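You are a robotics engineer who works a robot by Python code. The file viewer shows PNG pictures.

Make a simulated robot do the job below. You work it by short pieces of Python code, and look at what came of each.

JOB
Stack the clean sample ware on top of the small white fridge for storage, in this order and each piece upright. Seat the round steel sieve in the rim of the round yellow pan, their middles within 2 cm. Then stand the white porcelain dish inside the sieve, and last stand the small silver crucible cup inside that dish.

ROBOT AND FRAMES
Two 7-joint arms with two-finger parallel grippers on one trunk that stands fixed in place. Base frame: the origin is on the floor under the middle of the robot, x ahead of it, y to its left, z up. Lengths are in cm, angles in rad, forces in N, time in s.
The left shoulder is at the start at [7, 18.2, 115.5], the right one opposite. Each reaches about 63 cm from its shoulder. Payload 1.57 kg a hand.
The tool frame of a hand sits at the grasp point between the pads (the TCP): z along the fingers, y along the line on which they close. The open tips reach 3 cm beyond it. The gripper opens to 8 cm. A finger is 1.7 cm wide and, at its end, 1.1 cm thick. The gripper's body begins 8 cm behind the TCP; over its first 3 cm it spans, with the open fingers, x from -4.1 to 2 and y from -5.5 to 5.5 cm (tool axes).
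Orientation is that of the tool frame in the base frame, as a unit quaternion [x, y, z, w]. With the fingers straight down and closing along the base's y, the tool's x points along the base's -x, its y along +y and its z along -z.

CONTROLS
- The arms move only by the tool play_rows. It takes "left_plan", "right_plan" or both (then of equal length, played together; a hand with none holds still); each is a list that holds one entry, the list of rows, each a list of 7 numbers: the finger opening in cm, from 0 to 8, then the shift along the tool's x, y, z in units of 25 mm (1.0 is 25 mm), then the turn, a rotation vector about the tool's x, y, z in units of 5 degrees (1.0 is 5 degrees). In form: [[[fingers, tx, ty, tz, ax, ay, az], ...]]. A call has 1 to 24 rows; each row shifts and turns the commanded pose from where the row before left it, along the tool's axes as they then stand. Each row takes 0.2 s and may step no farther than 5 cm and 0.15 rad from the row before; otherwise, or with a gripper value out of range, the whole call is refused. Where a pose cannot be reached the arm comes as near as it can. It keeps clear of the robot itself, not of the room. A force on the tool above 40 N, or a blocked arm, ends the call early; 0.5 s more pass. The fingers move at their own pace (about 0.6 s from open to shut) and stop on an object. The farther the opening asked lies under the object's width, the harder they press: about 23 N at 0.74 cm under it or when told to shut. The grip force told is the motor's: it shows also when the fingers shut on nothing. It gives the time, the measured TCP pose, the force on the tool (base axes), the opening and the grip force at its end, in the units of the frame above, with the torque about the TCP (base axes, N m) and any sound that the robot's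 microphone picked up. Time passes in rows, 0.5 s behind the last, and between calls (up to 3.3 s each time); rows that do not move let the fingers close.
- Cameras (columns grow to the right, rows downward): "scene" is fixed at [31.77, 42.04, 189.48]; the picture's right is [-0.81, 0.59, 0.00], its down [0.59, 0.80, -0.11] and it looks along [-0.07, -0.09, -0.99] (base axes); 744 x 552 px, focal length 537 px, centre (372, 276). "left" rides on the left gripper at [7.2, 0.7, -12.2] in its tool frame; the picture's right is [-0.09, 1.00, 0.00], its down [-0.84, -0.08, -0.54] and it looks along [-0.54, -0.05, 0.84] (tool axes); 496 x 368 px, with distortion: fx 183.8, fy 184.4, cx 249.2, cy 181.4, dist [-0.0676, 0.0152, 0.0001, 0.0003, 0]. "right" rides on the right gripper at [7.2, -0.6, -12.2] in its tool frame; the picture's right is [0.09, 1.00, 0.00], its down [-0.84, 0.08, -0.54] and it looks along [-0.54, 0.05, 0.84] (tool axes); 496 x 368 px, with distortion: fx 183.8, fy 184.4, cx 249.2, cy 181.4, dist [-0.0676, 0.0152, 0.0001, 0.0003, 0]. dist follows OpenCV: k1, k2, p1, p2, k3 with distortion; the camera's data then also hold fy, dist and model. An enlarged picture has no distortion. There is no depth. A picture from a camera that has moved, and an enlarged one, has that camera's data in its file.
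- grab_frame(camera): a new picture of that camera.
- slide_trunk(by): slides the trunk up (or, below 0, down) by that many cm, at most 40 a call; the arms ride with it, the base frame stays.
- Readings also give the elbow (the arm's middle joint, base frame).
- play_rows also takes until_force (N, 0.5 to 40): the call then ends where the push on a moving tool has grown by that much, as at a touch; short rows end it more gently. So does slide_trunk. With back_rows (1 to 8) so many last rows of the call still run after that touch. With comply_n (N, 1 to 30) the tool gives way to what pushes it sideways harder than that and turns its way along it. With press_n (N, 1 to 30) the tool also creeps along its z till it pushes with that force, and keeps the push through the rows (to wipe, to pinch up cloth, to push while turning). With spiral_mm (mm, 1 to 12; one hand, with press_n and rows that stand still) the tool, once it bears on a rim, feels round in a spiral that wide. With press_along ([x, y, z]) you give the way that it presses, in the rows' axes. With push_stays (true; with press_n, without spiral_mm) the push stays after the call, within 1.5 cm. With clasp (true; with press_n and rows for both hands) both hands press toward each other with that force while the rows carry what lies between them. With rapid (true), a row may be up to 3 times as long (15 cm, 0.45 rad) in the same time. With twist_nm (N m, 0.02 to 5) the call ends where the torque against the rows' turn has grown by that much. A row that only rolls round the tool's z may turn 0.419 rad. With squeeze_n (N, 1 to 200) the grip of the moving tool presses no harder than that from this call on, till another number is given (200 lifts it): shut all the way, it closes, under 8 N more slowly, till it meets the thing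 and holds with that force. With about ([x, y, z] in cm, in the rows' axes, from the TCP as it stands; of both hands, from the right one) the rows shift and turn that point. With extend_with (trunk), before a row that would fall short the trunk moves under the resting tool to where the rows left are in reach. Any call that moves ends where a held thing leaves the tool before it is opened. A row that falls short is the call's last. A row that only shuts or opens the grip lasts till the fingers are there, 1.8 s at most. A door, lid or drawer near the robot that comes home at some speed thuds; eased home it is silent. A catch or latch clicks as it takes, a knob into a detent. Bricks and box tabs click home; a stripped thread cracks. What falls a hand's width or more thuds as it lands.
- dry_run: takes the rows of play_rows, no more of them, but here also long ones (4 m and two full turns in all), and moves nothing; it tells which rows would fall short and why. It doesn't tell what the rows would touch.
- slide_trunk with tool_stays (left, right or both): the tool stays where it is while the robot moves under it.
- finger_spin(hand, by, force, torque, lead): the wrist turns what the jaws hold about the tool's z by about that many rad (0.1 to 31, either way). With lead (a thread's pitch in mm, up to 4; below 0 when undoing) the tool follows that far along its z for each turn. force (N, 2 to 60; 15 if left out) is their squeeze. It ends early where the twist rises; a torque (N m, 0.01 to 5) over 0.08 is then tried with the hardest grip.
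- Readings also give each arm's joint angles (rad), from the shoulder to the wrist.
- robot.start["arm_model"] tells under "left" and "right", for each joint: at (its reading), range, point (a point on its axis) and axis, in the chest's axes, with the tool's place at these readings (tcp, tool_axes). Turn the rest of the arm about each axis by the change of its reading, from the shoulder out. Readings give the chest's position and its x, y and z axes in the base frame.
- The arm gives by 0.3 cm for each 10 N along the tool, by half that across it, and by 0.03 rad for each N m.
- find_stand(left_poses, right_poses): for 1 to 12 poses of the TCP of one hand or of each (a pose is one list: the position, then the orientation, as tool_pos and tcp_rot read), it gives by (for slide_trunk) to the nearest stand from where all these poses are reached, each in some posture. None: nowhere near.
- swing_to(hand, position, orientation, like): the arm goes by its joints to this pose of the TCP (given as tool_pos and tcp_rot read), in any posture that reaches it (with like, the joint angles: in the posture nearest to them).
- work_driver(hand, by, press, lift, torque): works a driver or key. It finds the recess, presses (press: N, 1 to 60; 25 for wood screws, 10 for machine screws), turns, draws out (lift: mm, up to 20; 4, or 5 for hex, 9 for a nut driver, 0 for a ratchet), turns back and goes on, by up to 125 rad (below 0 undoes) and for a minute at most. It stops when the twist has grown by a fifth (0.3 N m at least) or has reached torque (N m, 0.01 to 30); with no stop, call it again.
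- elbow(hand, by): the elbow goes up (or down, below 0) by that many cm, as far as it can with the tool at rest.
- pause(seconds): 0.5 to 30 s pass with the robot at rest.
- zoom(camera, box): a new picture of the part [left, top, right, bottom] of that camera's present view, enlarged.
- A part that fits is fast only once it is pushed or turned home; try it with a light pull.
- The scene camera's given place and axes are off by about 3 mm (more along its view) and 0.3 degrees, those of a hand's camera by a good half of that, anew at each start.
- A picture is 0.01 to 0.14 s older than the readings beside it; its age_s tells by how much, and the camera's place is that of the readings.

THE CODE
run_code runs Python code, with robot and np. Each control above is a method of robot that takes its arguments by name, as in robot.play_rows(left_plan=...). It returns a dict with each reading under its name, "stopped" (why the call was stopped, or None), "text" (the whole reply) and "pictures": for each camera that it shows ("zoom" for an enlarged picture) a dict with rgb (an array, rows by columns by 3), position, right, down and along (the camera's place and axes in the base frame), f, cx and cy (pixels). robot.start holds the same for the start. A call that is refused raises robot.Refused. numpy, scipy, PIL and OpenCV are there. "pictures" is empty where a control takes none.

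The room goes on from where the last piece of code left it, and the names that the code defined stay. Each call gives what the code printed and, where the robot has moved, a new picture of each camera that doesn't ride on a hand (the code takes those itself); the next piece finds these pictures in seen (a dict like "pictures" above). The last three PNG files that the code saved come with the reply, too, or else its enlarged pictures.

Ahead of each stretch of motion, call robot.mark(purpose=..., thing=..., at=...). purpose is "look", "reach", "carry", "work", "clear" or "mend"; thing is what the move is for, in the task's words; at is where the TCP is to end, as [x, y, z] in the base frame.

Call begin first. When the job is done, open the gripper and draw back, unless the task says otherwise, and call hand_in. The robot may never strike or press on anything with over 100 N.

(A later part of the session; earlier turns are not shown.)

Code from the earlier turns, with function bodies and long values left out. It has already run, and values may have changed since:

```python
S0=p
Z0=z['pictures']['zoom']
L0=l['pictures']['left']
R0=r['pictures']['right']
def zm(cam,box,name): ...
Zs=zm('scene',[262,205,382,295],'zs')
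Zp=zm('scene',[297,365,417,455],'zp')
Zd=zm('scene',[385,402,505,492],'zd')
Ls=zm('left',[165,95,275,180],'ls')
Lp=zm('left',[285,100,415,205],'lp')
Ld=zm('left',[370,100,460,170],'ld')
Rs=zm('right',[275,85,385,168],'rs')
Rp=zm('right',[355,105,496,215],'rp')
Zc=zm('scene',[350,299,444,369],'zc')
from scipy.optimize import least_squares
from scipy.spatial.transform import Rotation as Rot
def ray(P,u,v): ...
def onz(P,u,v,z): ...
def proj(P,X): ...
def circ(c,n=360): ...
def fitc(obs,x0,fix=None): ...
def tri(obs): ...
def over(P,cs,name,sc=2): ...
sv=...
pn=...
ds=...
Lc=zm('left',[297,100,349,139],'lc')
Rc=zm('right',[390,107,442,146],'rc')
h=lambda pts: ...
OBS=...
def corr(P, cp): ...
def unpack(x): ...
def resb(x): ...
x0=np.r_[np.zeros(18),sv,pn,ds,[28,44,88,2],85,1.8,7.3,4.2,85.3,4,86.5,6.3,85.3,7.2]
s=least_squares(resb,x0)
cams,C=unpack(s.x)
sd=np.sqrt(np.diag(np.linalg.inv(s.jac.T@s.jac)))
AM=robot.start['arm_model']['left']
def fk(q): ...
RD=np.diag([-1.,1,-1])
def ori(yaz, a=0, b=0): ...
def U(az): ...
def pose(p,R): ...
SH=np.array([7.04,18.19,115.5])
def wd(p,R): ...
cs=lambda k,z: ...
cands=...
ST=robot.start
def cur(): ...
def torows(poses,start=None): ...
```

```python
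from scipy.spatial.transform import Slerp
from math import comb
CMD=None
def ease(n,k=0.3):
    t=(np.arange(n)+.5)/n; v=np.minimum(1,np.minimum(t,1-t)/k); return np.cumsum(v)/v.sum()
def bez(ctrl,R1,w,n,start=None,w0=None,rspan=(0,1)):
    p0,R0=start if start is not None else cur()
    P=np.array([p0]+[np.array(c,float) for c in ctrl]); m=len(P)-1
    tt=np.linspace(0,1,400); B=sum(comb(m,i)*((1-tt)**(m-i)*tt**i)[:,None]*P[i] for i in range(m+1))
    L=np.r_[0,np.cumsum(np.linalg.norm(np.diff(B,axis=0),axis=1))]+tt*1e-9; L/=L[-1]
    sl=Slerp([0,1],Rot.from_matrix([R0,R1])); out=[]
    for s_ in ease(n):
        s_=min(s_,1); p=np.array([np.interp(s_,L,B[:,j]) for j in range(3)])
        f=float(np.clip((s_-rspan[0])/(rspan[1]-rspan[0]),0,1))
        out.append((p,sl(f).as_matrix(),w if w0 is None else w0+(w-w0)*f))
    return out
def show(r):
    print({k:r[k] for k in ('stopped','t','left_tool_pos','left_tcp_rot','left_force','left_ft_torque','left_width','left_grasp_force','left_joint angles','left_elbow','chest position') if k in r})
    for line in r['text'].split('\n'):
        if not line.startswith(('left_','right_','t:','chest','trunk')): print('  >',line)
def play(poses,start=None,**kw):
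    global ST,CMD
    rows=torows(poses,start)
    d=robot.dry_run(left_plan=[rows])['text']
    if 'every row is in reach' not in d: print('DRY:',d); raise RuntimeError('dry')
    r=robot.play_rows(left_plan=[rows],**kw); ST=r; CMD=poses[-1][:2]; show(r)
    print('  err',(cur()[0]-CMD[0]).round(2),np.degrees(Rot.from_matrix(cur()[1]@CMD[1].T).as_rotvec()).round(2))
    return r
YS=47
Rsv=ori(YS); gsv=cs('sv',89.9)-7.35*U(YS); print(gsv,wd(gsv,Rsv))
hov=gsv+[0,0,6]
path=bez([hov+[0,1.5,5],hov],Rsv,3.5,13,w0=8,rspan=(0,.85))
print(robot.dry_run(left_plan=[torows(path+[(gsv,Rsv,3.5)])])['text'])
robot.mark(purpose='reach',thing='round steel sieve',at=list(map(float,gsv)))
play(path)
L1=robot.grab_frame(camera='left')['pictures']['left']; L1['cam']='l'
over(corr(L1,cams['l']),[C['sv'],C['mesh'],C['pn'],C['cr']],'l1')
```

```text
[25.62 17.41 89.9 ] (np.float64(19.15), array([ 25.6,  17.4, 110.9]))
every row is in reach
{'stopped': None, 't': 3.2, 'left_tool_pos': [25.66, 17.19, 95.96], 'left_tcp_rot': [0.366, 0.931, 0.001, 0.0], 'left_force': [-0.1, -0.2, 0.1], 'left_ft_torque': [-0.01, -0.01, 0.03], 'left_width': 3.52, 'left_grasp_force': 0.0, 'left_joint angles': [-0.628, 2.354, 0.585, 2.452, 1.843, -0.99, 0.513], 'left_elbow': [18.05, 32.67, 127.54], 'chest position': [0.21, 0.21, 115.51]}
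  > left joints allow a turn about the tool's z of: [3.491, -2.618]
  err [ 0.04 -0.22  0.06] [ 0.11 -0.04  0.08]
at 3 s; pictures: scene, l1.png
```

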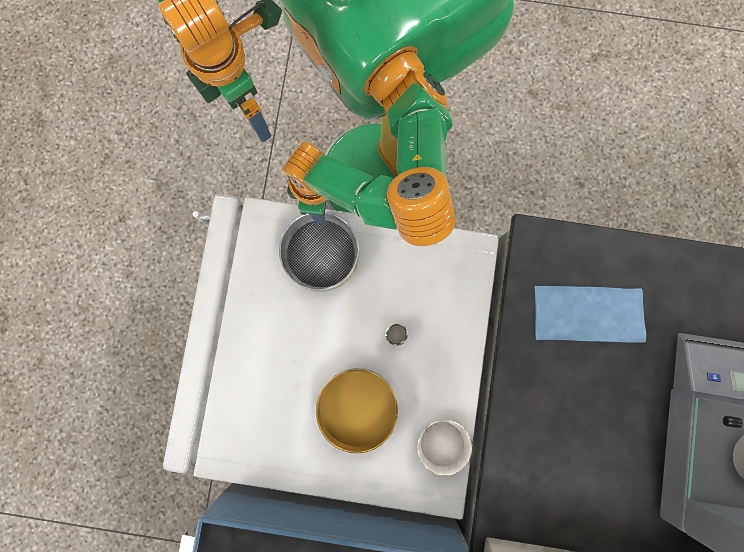

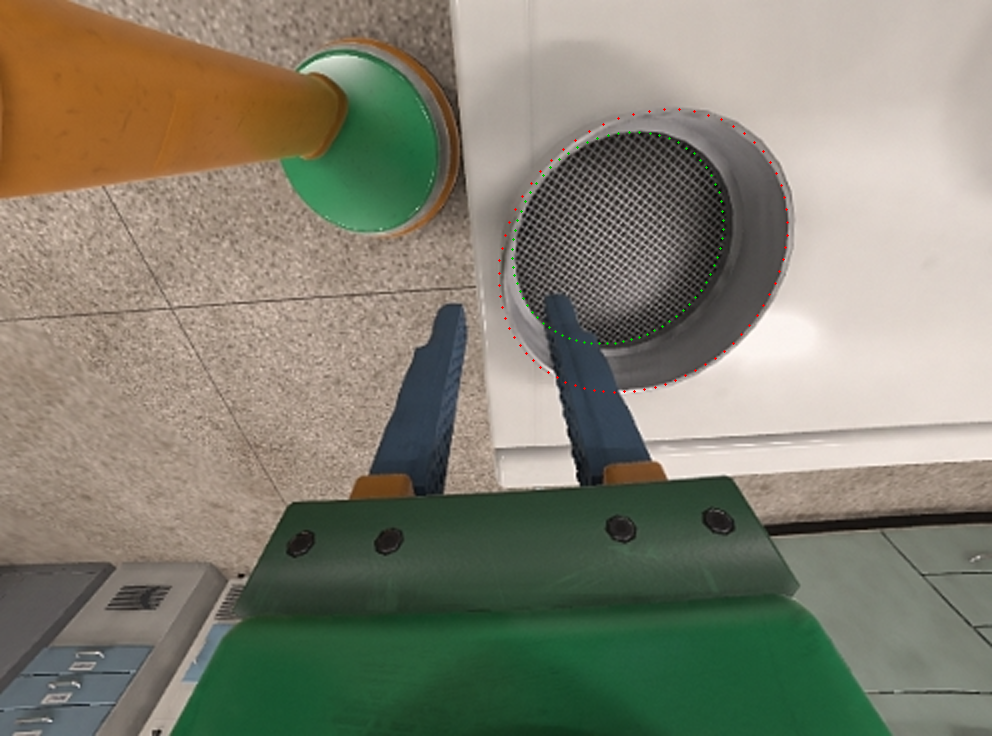

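```python
L1s=zm('left',[200,45,410,203],'l1s'); L1s['cam']='l'
over(corr(L1s,cams['l']),[C['sv'],C['mesh']],'l1s')
R1d=zm('right',[406,120,496,190],'r1d'); R1d['cam']='r'
over(corr(R1d,cams['r']),[C['ds'],C['dsb']],'r1d')
```

```text
l1s 2.19 times; it has an f, cx and cy of its own (369, 496, 3) 402.8 115.3 319.3
r1d 4.84 times; it has an f, cx and cy of its own (369, 496, 3) 889.0 -792.9 322.0
at 3 s; pictures: l1s.png, r1d.png
```

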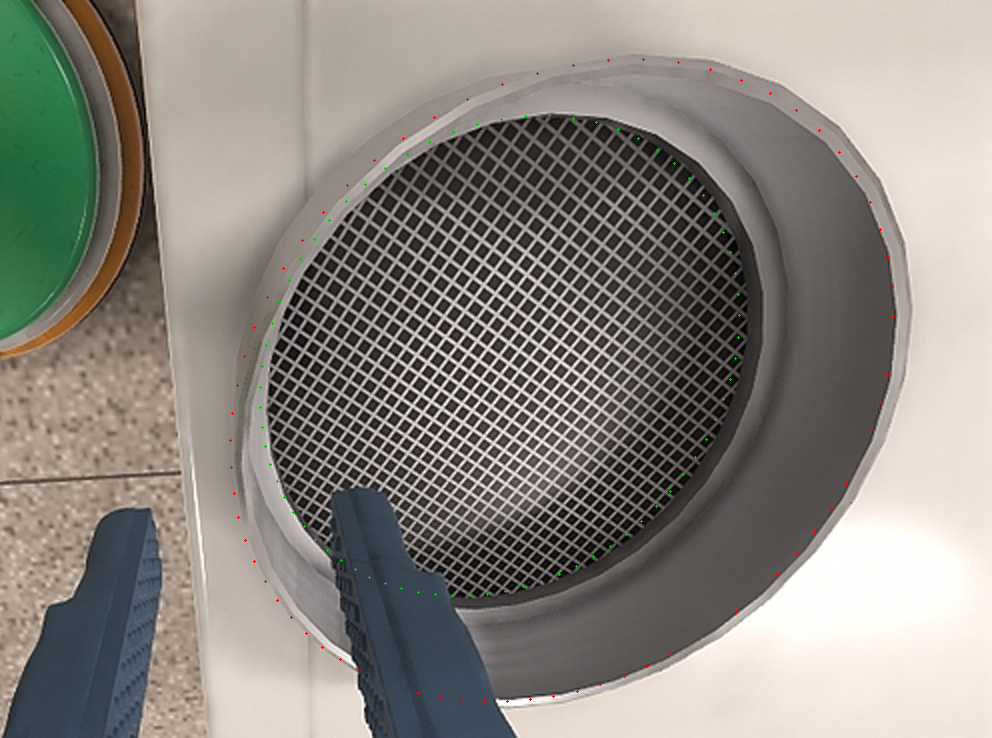

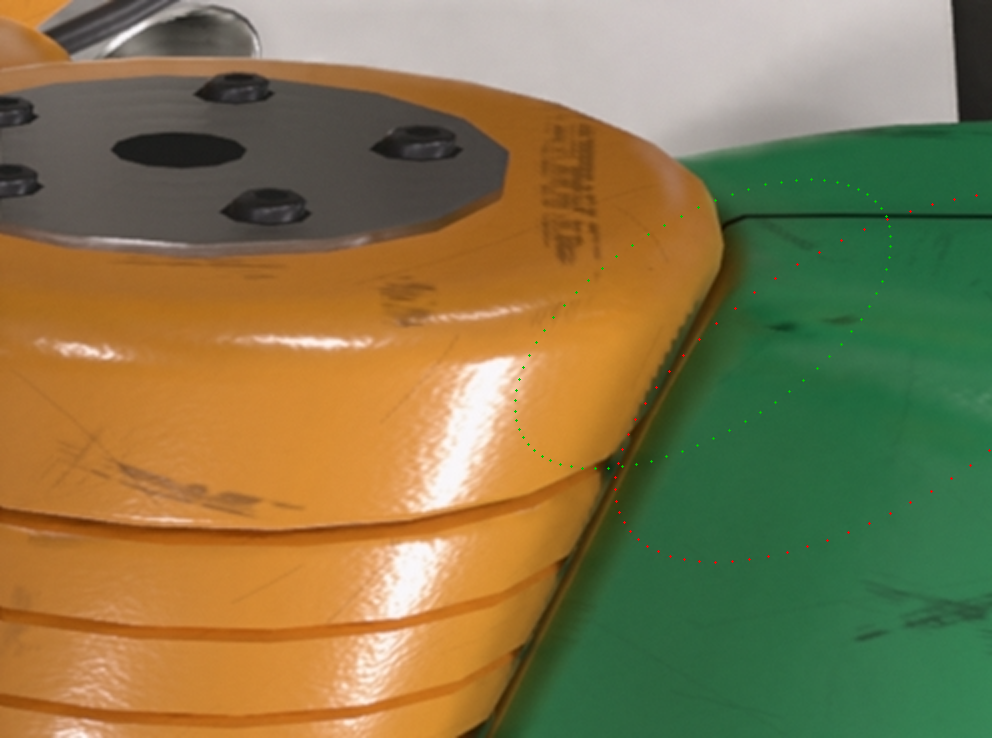

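```python
OBS['sv'].append((L1s,h([(240,450),(258,345),(300,258),(380,166),(480,97),(570,66),(640,55),(705,59),(775,80),(835,121),(880,178),(905,245),(912,310),(902,385),(868,475),(815,555),(745,620),(680,662),(600,695),(530,707),(330,660),(285,612),(253,545)])))
OBS['mesh'].append((L1s,h([(745,270),(745,340),(720,420),(680,480),(620,540),(540,585),(470,597)])))
s=least_squares(resb,s.x); cams,C=unpack(s.x)
sd=np.sqrt(np.diag(np.linalg.inv(s.jac.T@s.jac)))
print(cams)
for k in C: print(k,np.array(C[k]))
print(sd[18:]); print(np.std(s.fun))
# check with finger tips
p,R=cur(); w=ST['left_width']/2
for Q in (L1s,corr(L1s,cams['l'])):
    print((proj(Q,[p+R@[x,y,3] for x in (.5,) for y in (-w,w)])+.5)*2-.5)
over(corr(L1s,cams['l']),[C['sv'],C['mesh'],[*C['sv'][:3],7.25]],'l1s')
```

```text
{'s': array([-0.24, -0.11,  0.54,  0.01, -0.17, -0.08]), 'l': array([-0.35, -0.11, -0.06, -0.1 , -0.04,  0.19]), 'r': array([ 0.39,  0.19,  0.02, -0.1 ,  0.09, -0.  ])}
sv [30.52 22.75 90.31  7.4 ]
pn [41.96 50.58 90.44  7.35]
ds [33.11 65.22 89.05  4.9 ]
cr [28.05 43.89 88.98  2.07]
crb [28.05 43.89 85.47  1.78]
pnb [41.96 50.58 85.47  7.33]
dsb [33.11 65.22 85.47  4.04]
dsf [33.11 65.22 85.95  4.01]
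mesh [30.52 22.75 85.49  6.6 ]
pnf [41.96 50.58 85.83  7.08]
[0.11 0.08 0.2  0.03 0.16 0.14 0.22 0.03 0.16 0.18 0.25 0.03 0.12 0.1  0.22 0.01 0.24 0.06 0.08 0.1  0.27 0.03 0.22 0.04 0.63 0.08]
0.6599182804227621
[[136.89 521.81]
 [308.26 507.09]]
[[154.17 526.39]
 [325.08 511.19]]
at 3 s; pictures: l1s.png
```

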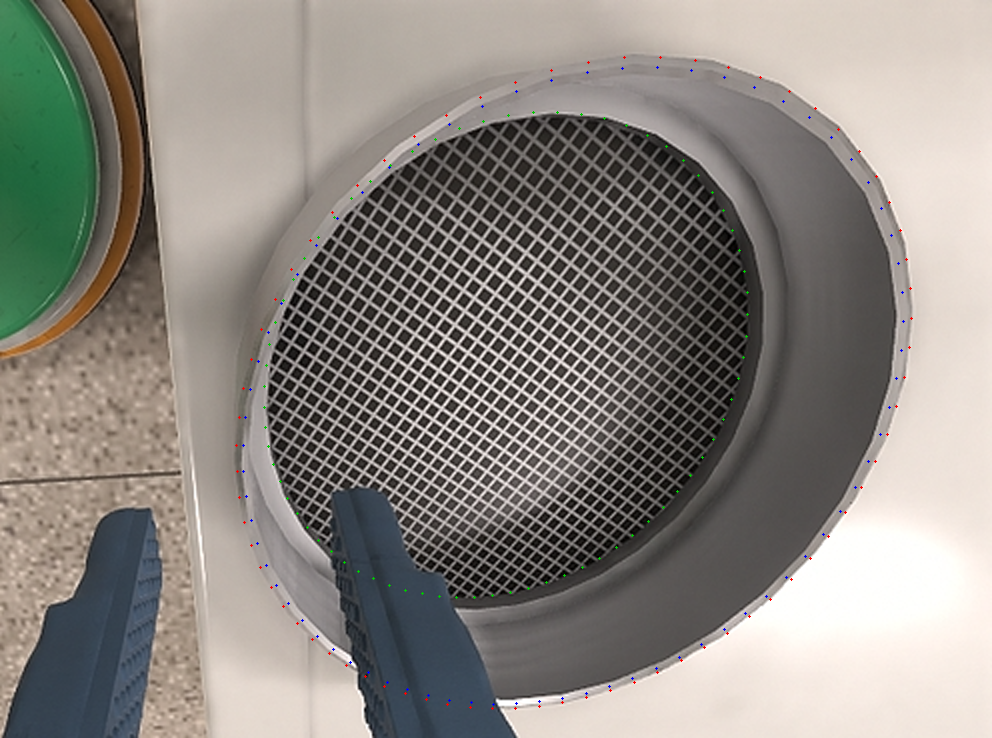

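```python
Q=corr(L1s,cams['l'])
print('ledge',fitc([(Q,h([(790,290),(775,380),(720,490),(640,570),(540,622)]))],[*C['sv'][:2],87,7.2],fix={0:C['sv'][0],1:C['sv'][1],3:7.17})[0])
gsv=cs('sv',90.55)-7.26*U(YS); print(gsv)
robot.mark(purpose='reach',thing='round steel sieve',at=list(map(float,gsv)))
path=bez([gsv],Rsv,2.5,6,w0=3.5)+[(gsv,Rsv,0)]*3
play(path)
L2=robot.grab_frame(camera='left')['pictures']['left']; L2['cam']='l'
over(corr(L2,cams['l']),[C['sv'],C['mesh']],'l2')
```

```text
ledge [30.52 22.75 86.39  7.17]
[25.57 17.44 90.55]
{'stopped': None, 't': 6.5, 'left_tool_pos': [25.49, 17.52, 90.48], 'left_tcp_rot': [0.367, 0.93, 0.0, 0.0], 'left_force': [1.1, 0.6, 0.3], 'left_ft_torque': [0.07, 0.08, 0.0], 'left_width': 0.36, 'left_grasp_force': 23.0, 'left_joint angles': [-0.873, 2.398, 0.513, 2.447, 1.508, -0.857, 0.705], 'left_elbow': [21.05, 32.3, 124.71], 'chest position': [0.25, 0.24, 115.56]}
  > left joints allow a turn about the tool's z of: [3.665, -2.269]
  err [-0.08  0.08 -0.07] [ 0.    0.   -0.07]
at 6 s; pictures: scene, l2.png
```

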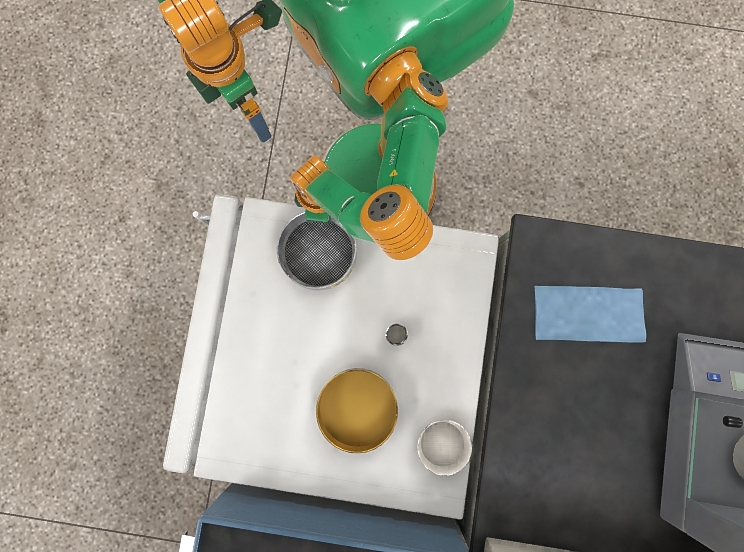

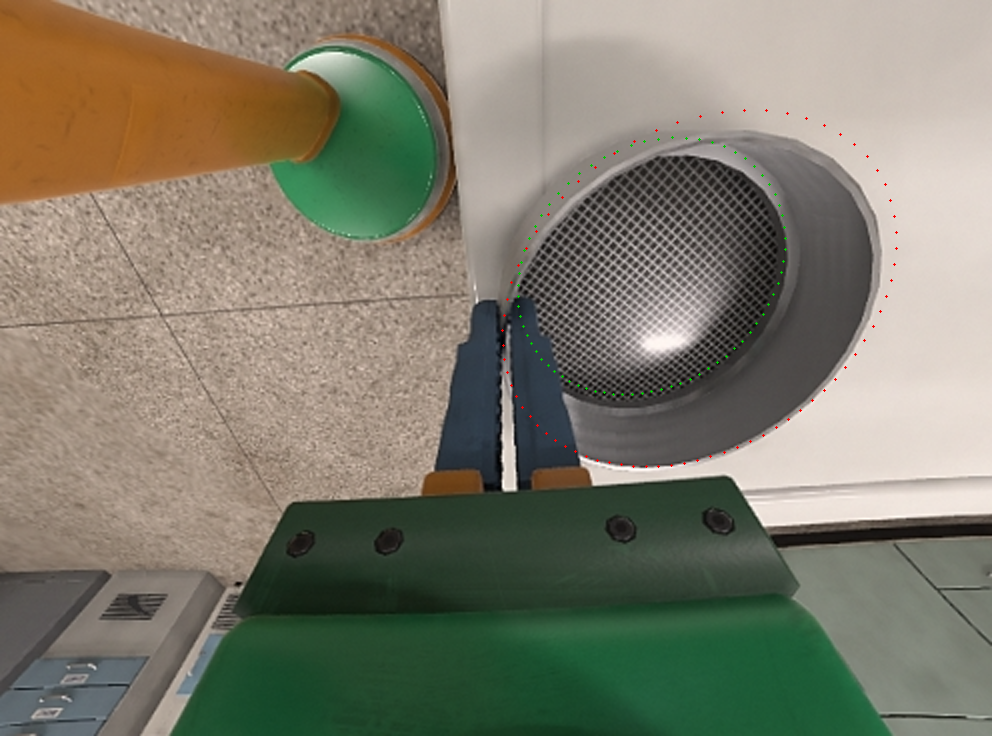

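```python
L2s=zm('left',[225,55,470,240],'l2s'); L2s['cam']='l'
over(corr(L2s,cams['l']),[],'l2s')
Z2s=zm('scene',[262,205,382,295],'z2s'); Z2s['cam']='s'
G2=cur()
```

```text
l2s 1.85 times; it has an f, cx and cy of its own (369, 496, 3) 340.6 50.1 252.3
z2s 6.13 times; it has an f, cx and cy of its own (552, 744, 3) 3296.2 678.7 435.5
at 6 s; pictures: l2s.png, z2s.png
```

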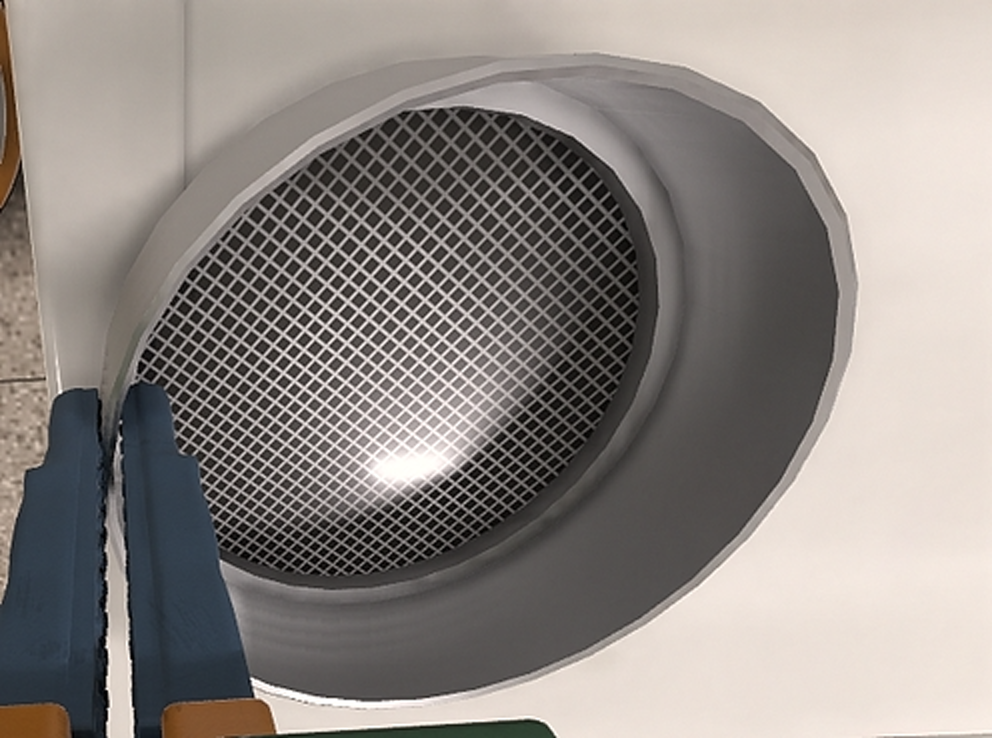

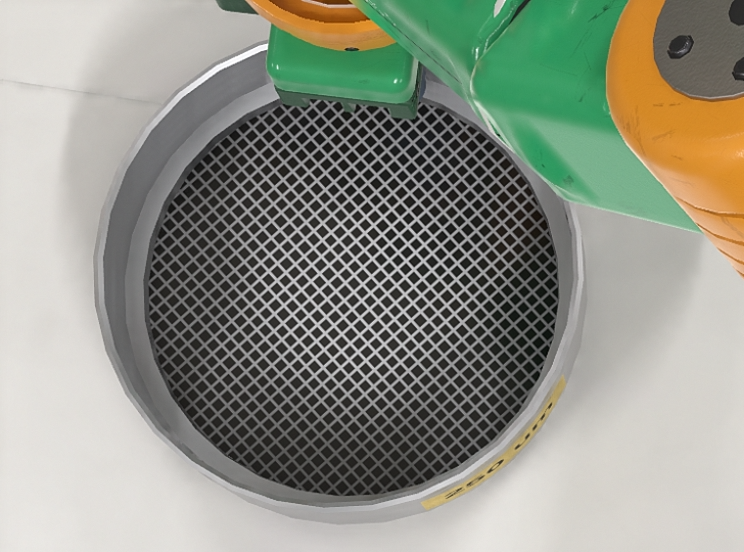

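```python
def cc(P): return corr(P,cams[P['cam']])
def fit3(obs,c0,r,tiltsd=None):
    # circle of known radius with tilt; returns centre, normal
    def res(x):
        n=np.array([x[3],x[4],1]); n/=np.linalg.norm(n); out=[]
        for P,pts in obs:
            for u,v in pts:
                o,d=ray(P,u,v); X=o+d*((x[:3]-o)@n)/(d@n); out.append(np.linalg.norm(X-x[:3])-r)
        return np.array(out)
    s_=least_squares(res,[*c0,0,0]); return s_.x[:3],np.degrees(s_.x[3:]),np.std(s_.fun)
ptsL2=h([(135,350),(185,255),(255,178),(340,118),(425,81),(505,59),(595,53),(685,67),(757,99),(815,153),(849,218),(858,290),(848,365),(822,435),(785,500),(730,563),(665,617),(600,655),(520,687),(450,703),(380,709),(315,703),(265,690)])
ptsZ2=[(94,270),(101,208),(135,140),(182,87),(245,48),(103,335),(128,392),(175,450),(235,489),(310,508),(390,506),(455,481),(520,432),(565,365),(583,285),(580,225)]
print(fit3([(cc(L2s),ptsL2)],C['sv'][:3],C['sv'][3]))
print(fit3([(cc(L2s),ptsL2),(cc(Z2s),ptsZ2)],C['sv'][:3],C['sv'][3]))
print(fitc([(cc(L2s),ptsL2),(cc(Z2s),ptsZ2)],C['sv']))
print(fitc([(cc(Z2s),ptsZ2)],C['sv'],fix={2:C['sv'][2]})[0])
```

```text
(array([30.87, 22.39, 90.06]), array([-1.68,  0.63]), np.float64(0.0251835318655673))
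(array([30.75, 22.27, 90.2 ]), array([-1.08, -0.25]), np.float64(0.050108014796121335))
(array([30.74, 22.29, 90.32,  7.38]), array([-0.13, -0.  ,  0.05,  0.05,  0.01,  0.  , -0.03, -0.04, -0.04, -0.05, -0.04, -0.07, -0.07, -0.05,  0.04,  0.07,  0.11,  0.09,  0.04, -0.02,
       -0.05, -0.1 , -0.12,  0.03,  0.09,  0.02,  0.03,  0.05, -0.  , -0.04, -0.03, -0.03, -0.07,  0.02,  0.01,  0.06,  0.1 ,  0.05,  0.05]))
[30.68 22.27 90.31  7.42]
at 6 s; pictures: none, as the robot has not moved
```

```python
p,R=cur(); off=np.array([30.74,22.29,0])-[p[0],p[1],0]
hov=cs('pn',97.0)-off; print(hov)
path=bez([p+[0,0,12],hov+[-2,-5,3],hov],Rsv,0,18)
print(np.array([q[0] for q in path]))
robot.mark(purpose='carry',thing='round steel sieve',at=[float(hov[0]),float(hov[1]),94.8])
play(path)
L3=robot.grab_frame(camera='left')['pictures']['left']; L3['cam']='l'
L3s=zm('left',[225,55,470,240],'l3s'); L3s['cam']='l'
p,R=cur(); svn=[*(p+off)[:2],p[2]-0.16,7.4]
over(cc(L3s),[svn,C['pn'],C['pnb']],'l3s')
Z3=zm('scene',[291,362,423,461],'z3'); Z3['cam']='s'
R3=zm('right',[362,128,472,210],'r3'); R3['cam']='r'
over(cc(R3),[svn,C['pn'],C['pnb']],'r3')
```

```text
[36.71 45.81 97.  ]
[[25.49 17.52 90.74]
 [25.51 17.58 91.51]
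 [25.62 17.84 92.77]
 [25.9  18.57 94.39]
 [26.48 20.02 96.09]
 [27.35 22.23 97.53]
 [28.32 24.66 98.47]
 [29.32 27.19 99.05]
 [30.34 29.76 99.36]
 [31.36 32.35 99.47]
 [32.39 34.94 99.4 ]
 [33.41 37.52 99.18]
 [34.43 40.08 98.8 ]
 [35.27 42.19 98.34]
 [35.91 43.81 97.87]
 [36.36 44.94 97.44]
 [36.63 45.59 97.12]
 [36.71 45.81 97.  ]]
{'stopped': None, 't': 11.4, 'left_tool_pos': [36.64, 45.91, 97.03], 'left_tcp_rot': [0.366, 0.93, -0.004, -0.002], 'left_force': [0.2, -0.4, -2.5], 'left_ft_torque': [-0.11, 0.12, -0.01], 'left_width': 0.35, 'left_grasp_force': 23.2, 'left_joint angles': [-1.007, 2.133, 0.517, 0.82, 2.175, -1.393, -1.152], 'left_elbow': [18.87, 36.29, 120.76], 'chest position': [0.32, 0.29, 115.62]}
  > left joints allow a turn about the tool's z of: [1.92, -4.363]
  err [-0.07  0.1   0.03] [-0.34  0.38  0.04]
l3s 1.85 times; it has an f, cx and cy of its own (369, 496, 3) 340.6 50.1 252.3
z3 5.58 times; it has an f, cx and cy of its own (552, 744, 3) 2996.5 455.6 -479.5
r3 3.99 times; it has an f, cx and cy of its own (369, 496, 3) 733.3 -461.0 237.6
at 11 s; pictures: scene, l3s.png, z3.png, r3.png
```

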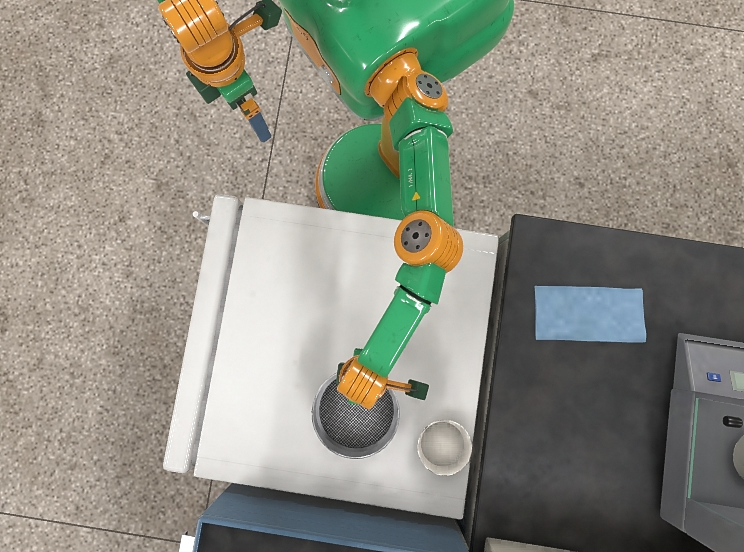

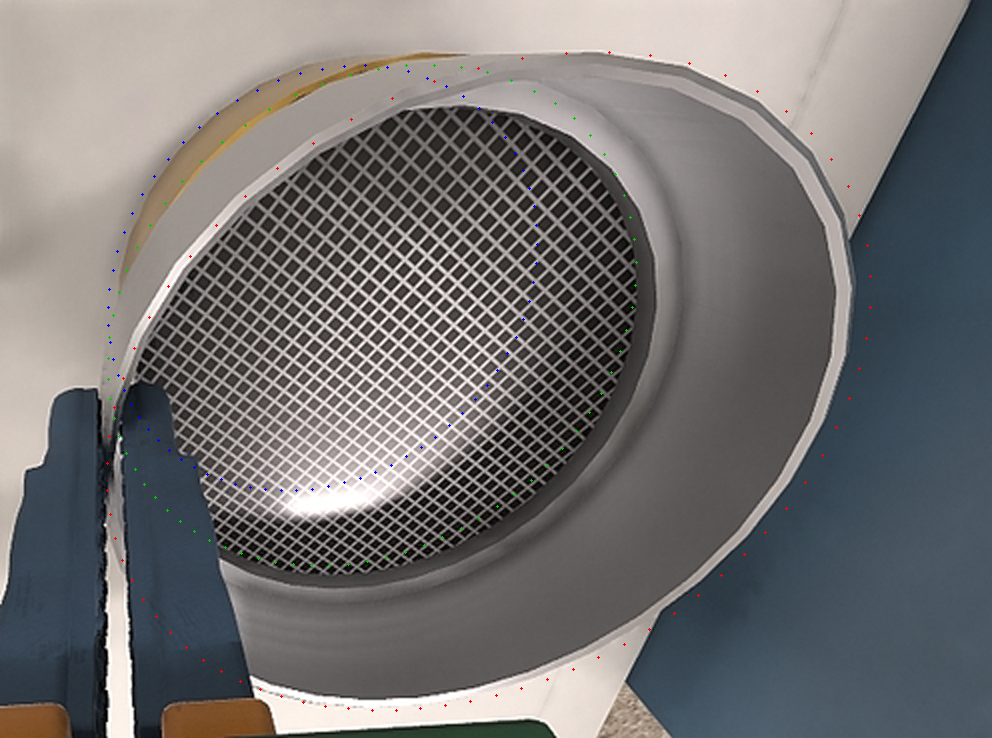

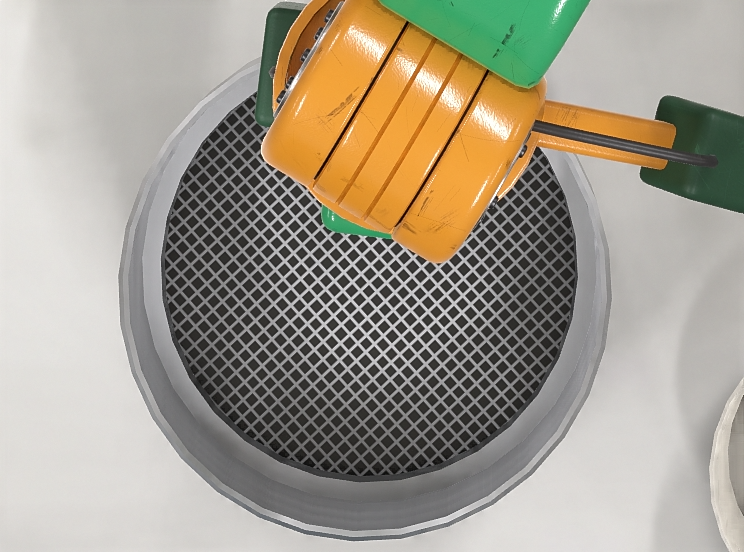

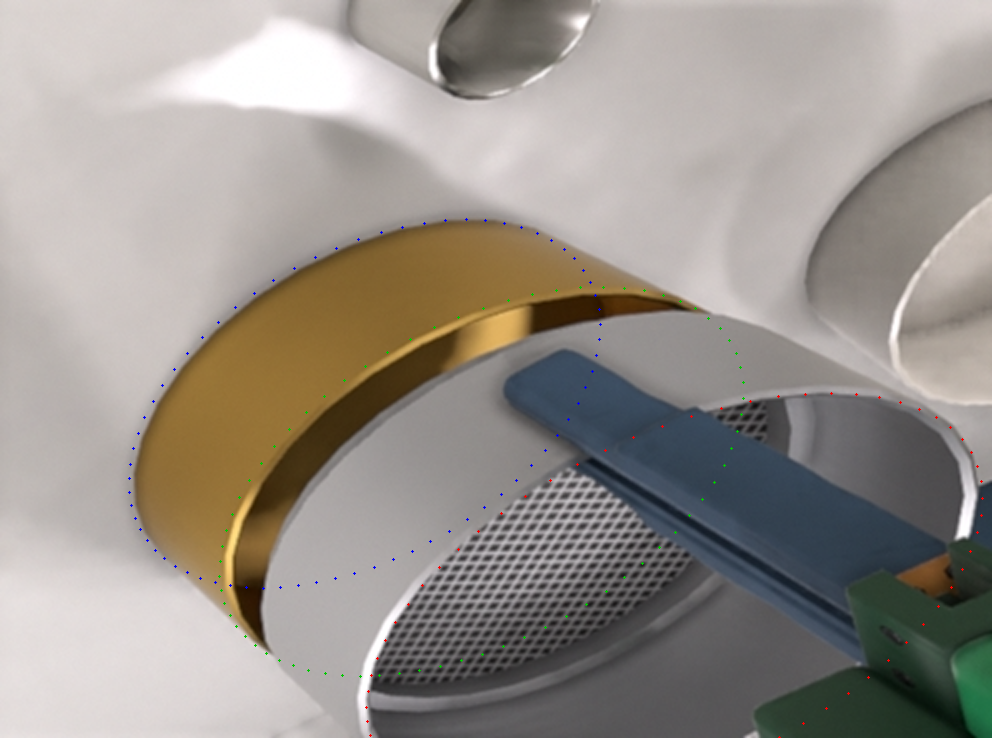

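```python
ptsL3=h([(130,335),(180,258),(250,178),(335,118),(425,80),(505,58),(595,52),(685,65),(755,98),(812,152),(846,217),(856,288),(846,362),(820,432),(783,497),(728,560),(665,608),(598,652),(520,685),(450,701),(380,707),(315,702),(265,689)])
ptsZ3=[(118,280),(125,220),(153,160),(195,105),(245,66),(122,340),(146,402),(184,458),(236,505),(298,533),(365,541),(430,533),(492,505),(545,460),(585,400),(607,335),(611,270),(601,210),(575,155)]
ptsR3=h([(358,705),(370,655),(400,600),(455,542),(520,492),(770,393),(830,388),(890,392),(940,413),(970,450),(977,500)])
for obs in ([(cc(L3s),ptsL3)],[(cc(L3s),ptsL3),(cc(Z3),ptsZ3)],[(cc(R3),ptsR3),(cc(Z3),ptsZ3)],[(cc(L3s),ptsL3),(cc(Z3),ptsZ3),(cc(R3),ptsR3)]):
    c,t,e=fit3(obs,svn[:3],C['sv'][3]); print(c,t,round(e,3),'bottom',c[:2]-4.8*np.radians(t))
print(fitc([(cc(Z3),ptsZ3)],svn,fix={2:96.65})[0])
meshZ3=[(165,265),(176,195),(180,340),(220,408),(285,458),(370,477),(450,460),(520,410),(565,340),(576,270),(566,200)]
print('mesh',fitc([(cc(Z3),meshZ3)],svn,fix={2:92.0})[0])
print('pan by scene',fitc([(cc(Zp),OBS['pn'][0][1])],C['pn'],fix={2:90.44})[0], C['pn'])
print('pan base by left',fitc([(cc(L3s),h([(122,265),(140,208),(175,152),(225,106),(285,74),(330,63)]))],C['pnb'],fix={2:85.47,3:7.33}))
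```

```text
[41.8  50.62 96.71] [-0.65  0.34] 0.027 bottom [41.85 50.59]
[41.68 50.24 96.87] [ 0.15 -2.55] 0.099 bottom [41.67 50.46]
[41.68 50.15 97.09] [0.03 0.07] 0.034 bottom [41.68 50.15]
[41.71 50.34 96.94] [ 0.87 -0.82] 0.117 bottom [41.63 50.41]
[41.73 50.19 96.65  7.45]
mesh [41.68 50.2  92.    6.52]
pan by scene [41.95 50.58 90.44  7.38] [41.96 50.58 90.44  7.35]
pan base by left (array([42.04, 50.91, 85.47,  7.33]), array([-0.05,  0.01,  0.04,  0.03,  0.  , -0.05, -0.  , -0.  ]))
at 11 s; pictures: none, as the robot has not moved
```

```python
p,R=cur()
a=p+[0.20,0.32,0]
path=[(np.array([*(p+(a-p)*f)[:2],z]),Slerp([0,1],Rot.from_matrix([R,Rsv]))(f).as_matrix(),0) for f,z in ((.4,96.8),(.8,96.45),(1,96.1),(1,95.8),(1,95.55),(1,95.3),(1,95.1),(1,94.9),(1,94.75),(1,94.6),(1,94.45),(1,94.3),(1,94.15),(1,94.0))]
robot.mark(purpose='carry',thing='round steel sieve',at=[float(a[0]),float(a[1]),94.6])
play(path,until_force=4)
L4s=zm('left',[225,55,470,240],'l4s'); L4s['cam']='l'
over(cc(L4s),[],'l4s')
Z4=zm('scene',[291,362,423,461],'z4'); Z4['cam']='s'
R4=zm('right',[362,128,472,210],'r4'); R4['cam']='r'
over(cc(R4),[C['pn'],C['pnb']],'r4')
```

```text
{'stopped': "stopped in row 8 (left hand): the force on the tool changed by as much as was asked; the commanded pose now lies on the row's line, as far along as the tool got", 't': 13.6, 'left_tool_pos': [36.94, 46.25, 95.21], 'left_tcp_rot': [0.365, 0.931, 0.005, 0.007], 'left_force': [-0.9, 0.3, -2.5], 'left_ft_torque': [-0.08, 0.13, 0.05], 'left_width': 0.35, 'left_grasp_force': 22.5, 'left_joint angles': [-1.058, 2.115, 0.525, 0.838, 2.178, -1.314, -1.148], 'left_elbow': [18.56, 36.53, 119.86], 'chest position': [0.31, 0.32, 115.62]}
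  > left joints allow a turn about the tool's z of: [1.745, -4.363]
  > stopped in row 8 (left hand): the force on the tool changed by as much as was asked; the commanded pose now lies on the row's line, as far along as the tool got
  err [0.1  0.02 1.21] [ 0.24 -0.96  0.18]
l4s 1.85 times; it has an f, cx and cy of its own (369, 496, 3) 340.6 50.1 252.3
z4 5.58 times; it has an f, cx and cy of its own (552, 744, 3) 2996.5 455.6 -479.5
r4 3.99 times; it has an f, cx and cy of its own (369, 496, 3) 733.3 -461.0 237.6
at 14 s; pictures: scene, l4s.png, z4.png, r4.png
```

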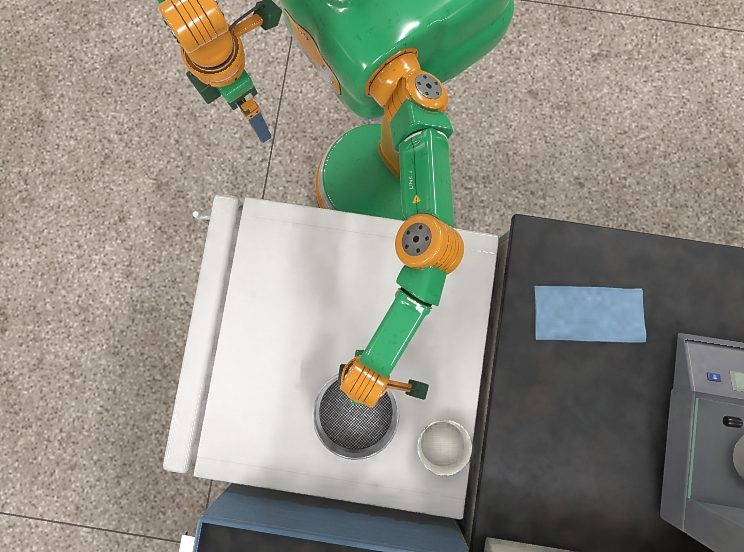

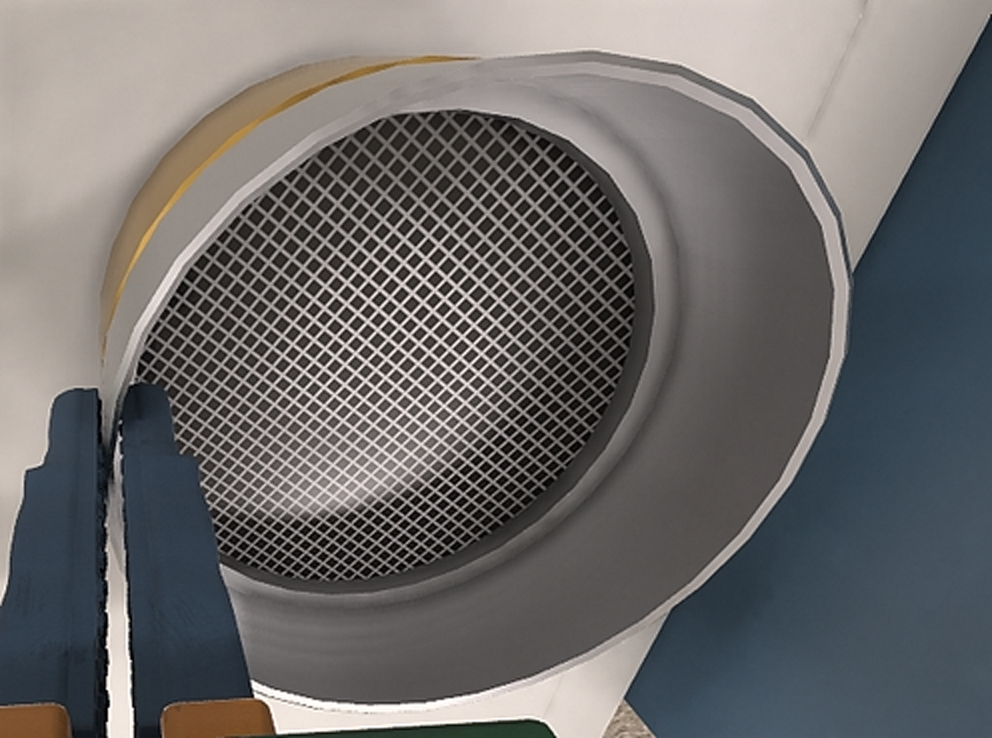

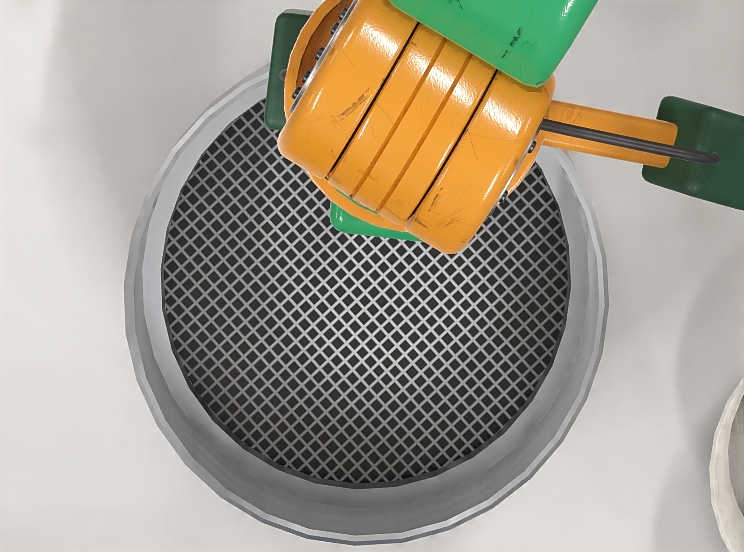

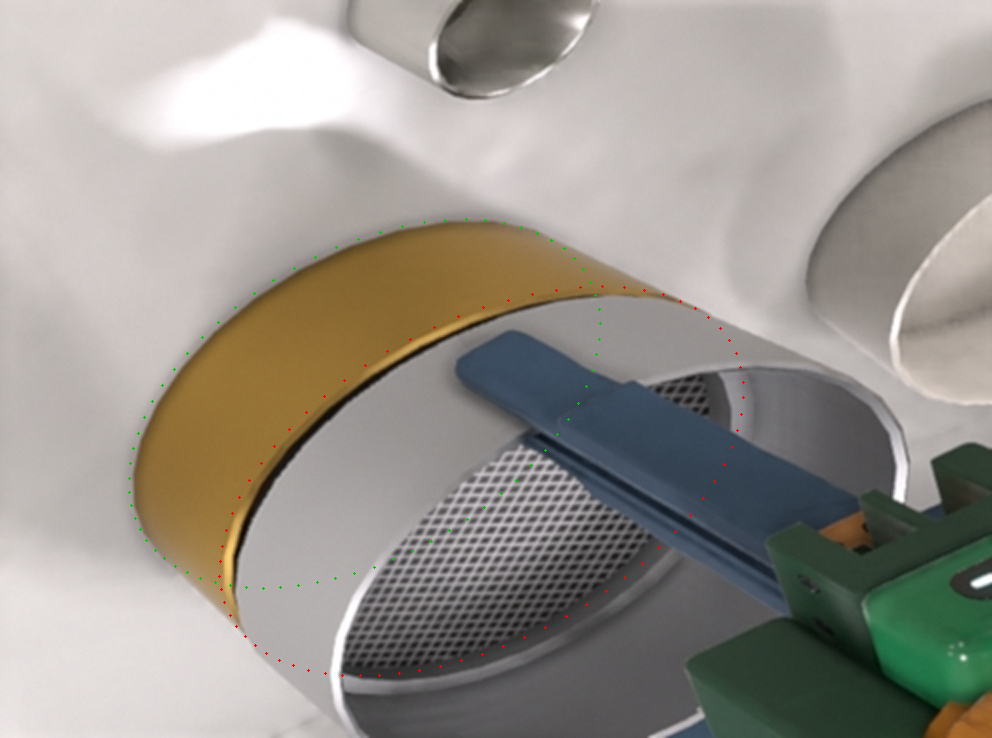

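```python
ptsL4=h([(135,335),(182,260),(252,180),(335,121),(425,82),(505,58),(595,51),(683,64),(752,95),(808,150),(842,213),(852,285),(843,360),(817,430),(780,496),(726,560),(665,610),(598,654),(520,688),(450,705),(380,713),(315,708),(265,694)])
ptsZ4=[(124,287),(131,228),(158,167),(200,113),(250,75),(128,348),(151,410),(188,465),(238,510),(298,537),(365,545),(430,537),(490,510),(543,464),(582,405),(604,342),(608,277),(598,216),(573,162)]
ptsR4=h([(331,665),(340,625),(372,570),(425,513),(490,462),(720,367),(775,363),(830,368),(875,390),(902,425),(908,475),(335,705)])
for obs in ([(cc(L4s),ptsL4)],[(cc(R4),ptsR4),(cc(Z4),ptsZ4)]):
    c,t,e=fit3(obs,svn[:3],C['sv'][3]); print(c,t,round(e,3),'bottom',c[:2]-4.8*np.radians(t))
meshZ4=[(165,275),(176,205),(180,348),(219,415),(282,464),(365,482),(443,466),(512,417),(557,348),(568,278),(558,208)]
print('mesh',fitc([(cc(Z4),meshZ4)],svn,fix={2:90.2})[0])
R4b=zm('right',[374,152,438,200],'r4b'); R4b['cam']='r'; over(R4b,[],'r4b')
L4b=zm('left',[240,62,370,165],'l4b'); L4b['cam']='l'; over(L4b,[],'l4b')
```

```text
[42.11 50.92 94.93] [-1.52  1.43] 0.022 bottom [42.24 50.8 ]
[41.94 50.51 95.49] [-1.48  1.09] 0.046 bottom [42.06 50.42]
mesh [42.14 50.51 90.2   6.51]
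r4b 6.88 times; it has an f, cx and cy of its own (369, 496, 3) 1264.7 -884.2 223.8
l4b 3.39 times; it has an f, cx and cy of its own (369, 496, 3) 622.5 48.8 424.1
at 14 s; pictures: r4b.png, l4b.png
```

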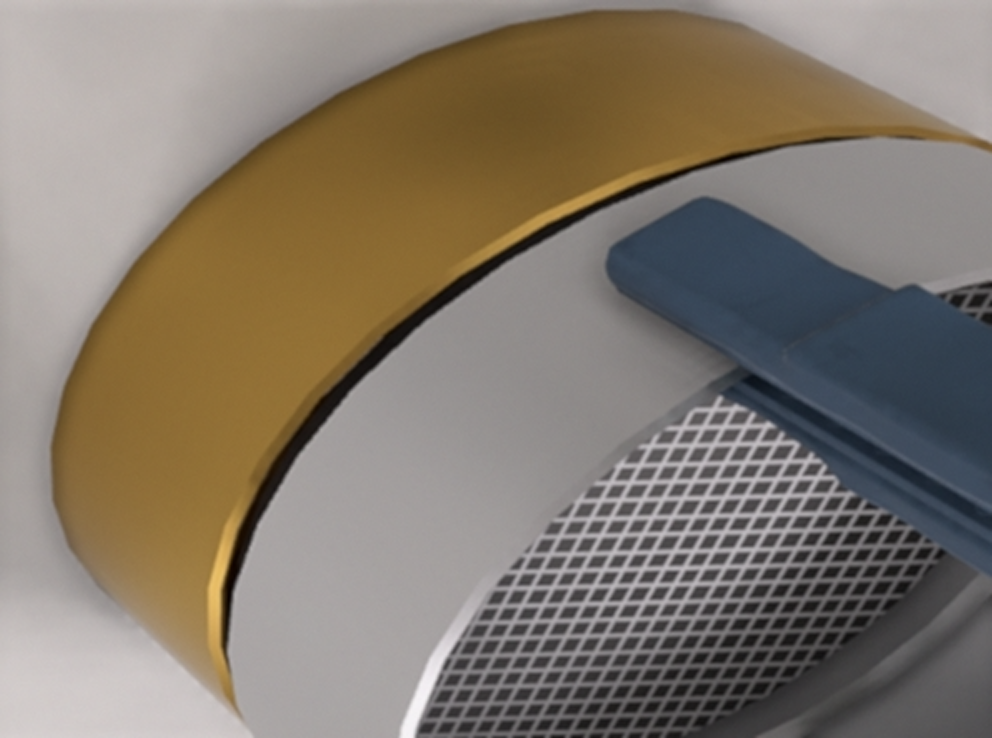

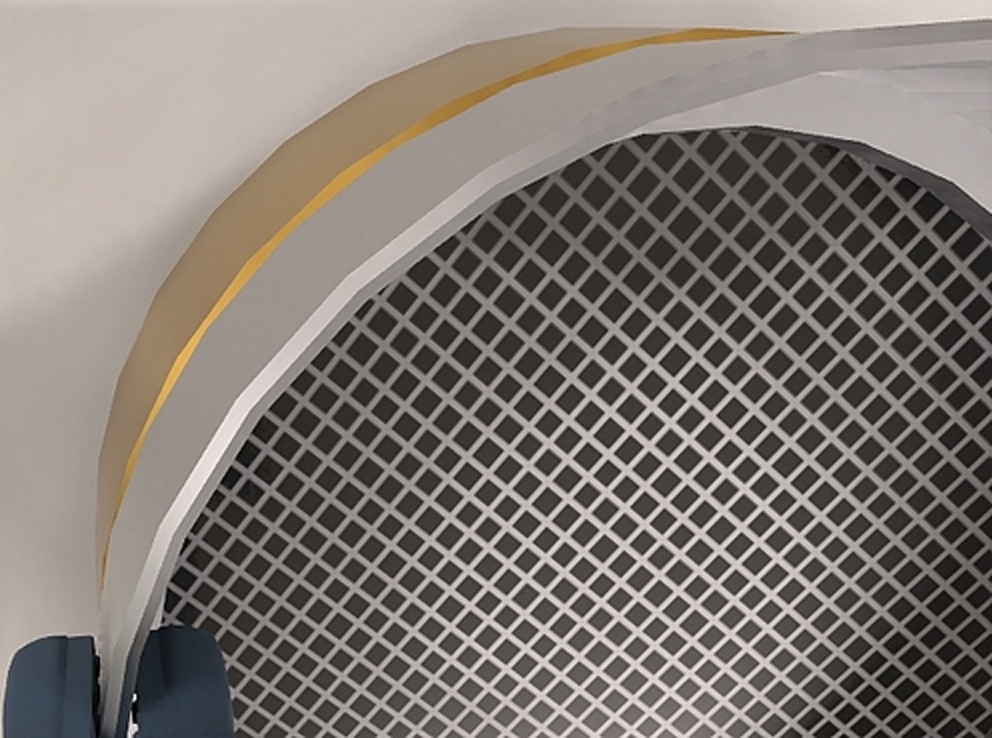

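```python
p,R=cur()
def stp(dx,dy,dz,f): return (p+[dx,dy,dz],Rot.from_rotvec(np.radians([1.0,1.4,0])*f).as_matrix()@R,0)
path=[stp(-.08,.05,0,.2),stp(-.14,.08,-.03,.5),stp(-.13,.07,-.12,.8),stp(-.11,.06,-.22,1),stp(-.1,.05,-.32,1),stp(-.1,.05,-.42,1),stp(-.1,.05,-.52,1),stp(-.1,.05,-.62,1),stp(-.1,.05,-.74,1),stp(-.1,.05,-.86,1),stp(-.1,.05,-1.0,1)]
robot.mark(purpose='carry',thing='round steel sieve',at=[float(p[0]-.1),float(p[1]+.05),94.8])
play(path,until_force=5)
L5s=zm('left',[225,55,470,240],'l5s'); L5s['cam']='l'
over(cc(L5s),[],'l5s')
Z5=zm('scene',[291,362,423,461],'z5'); Z5['cam']='s'
R5=zm('right',[362,128,472,210],'r5'); R5['cam']='r'
over(cc(R5),[C['pnb']],'r5')
```

```text
{'stopped': "stopped in row 11 (left hand): the force on the tool changed by as much as was asked; the commanded pose now lies on the row's line, as far along as the tool got", 't': 16.2, 'left_tool_pos': [36.77, 46.23, 94.62], 'left_tcp_rot': [0.366, 0.93, 0.007, -0.009], 'left_force': [0.0, 0.8, 0.4], 'left_ft_torque': [-0.03, 0.05, 0.01], 'left_width': 0.37, 'left_grasp_force': 22.5, 'left_joint angles': [-1.103, 2.145, 0.527, 0.806, 2.183, -1.321, -1.152], 'left_elbow': [19.2, 35.79, 119.71], 'chest position': [0.28, 0.26, 115.62]}
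  > left joints allow a turn about the tool's z of: [1.745, -4.363]
  > stopped in row 11 (left hand): the force on the tool changed by as much as was asked; the commanded pose now lies on the row's line, as far along as the tool got
  err [-0.07 -0.07  0.41] [-0.12  0.23 -0.13]
l5s 1.85 times; it has an f, cx and cy of its own (369, 496, 3) 340.6 50.1 252.3
z5 5.58 times; it has an f, cx and cy of its own (552, 744, 3) 2996.5 455.6 -479.5
r5 3.99 times; it has an f, cx and cy of its own (369, 496, 3) 733.3 -461.0 237.6
at 16 s; pictures: scene, l5s.png, z5.png, r5.png
```

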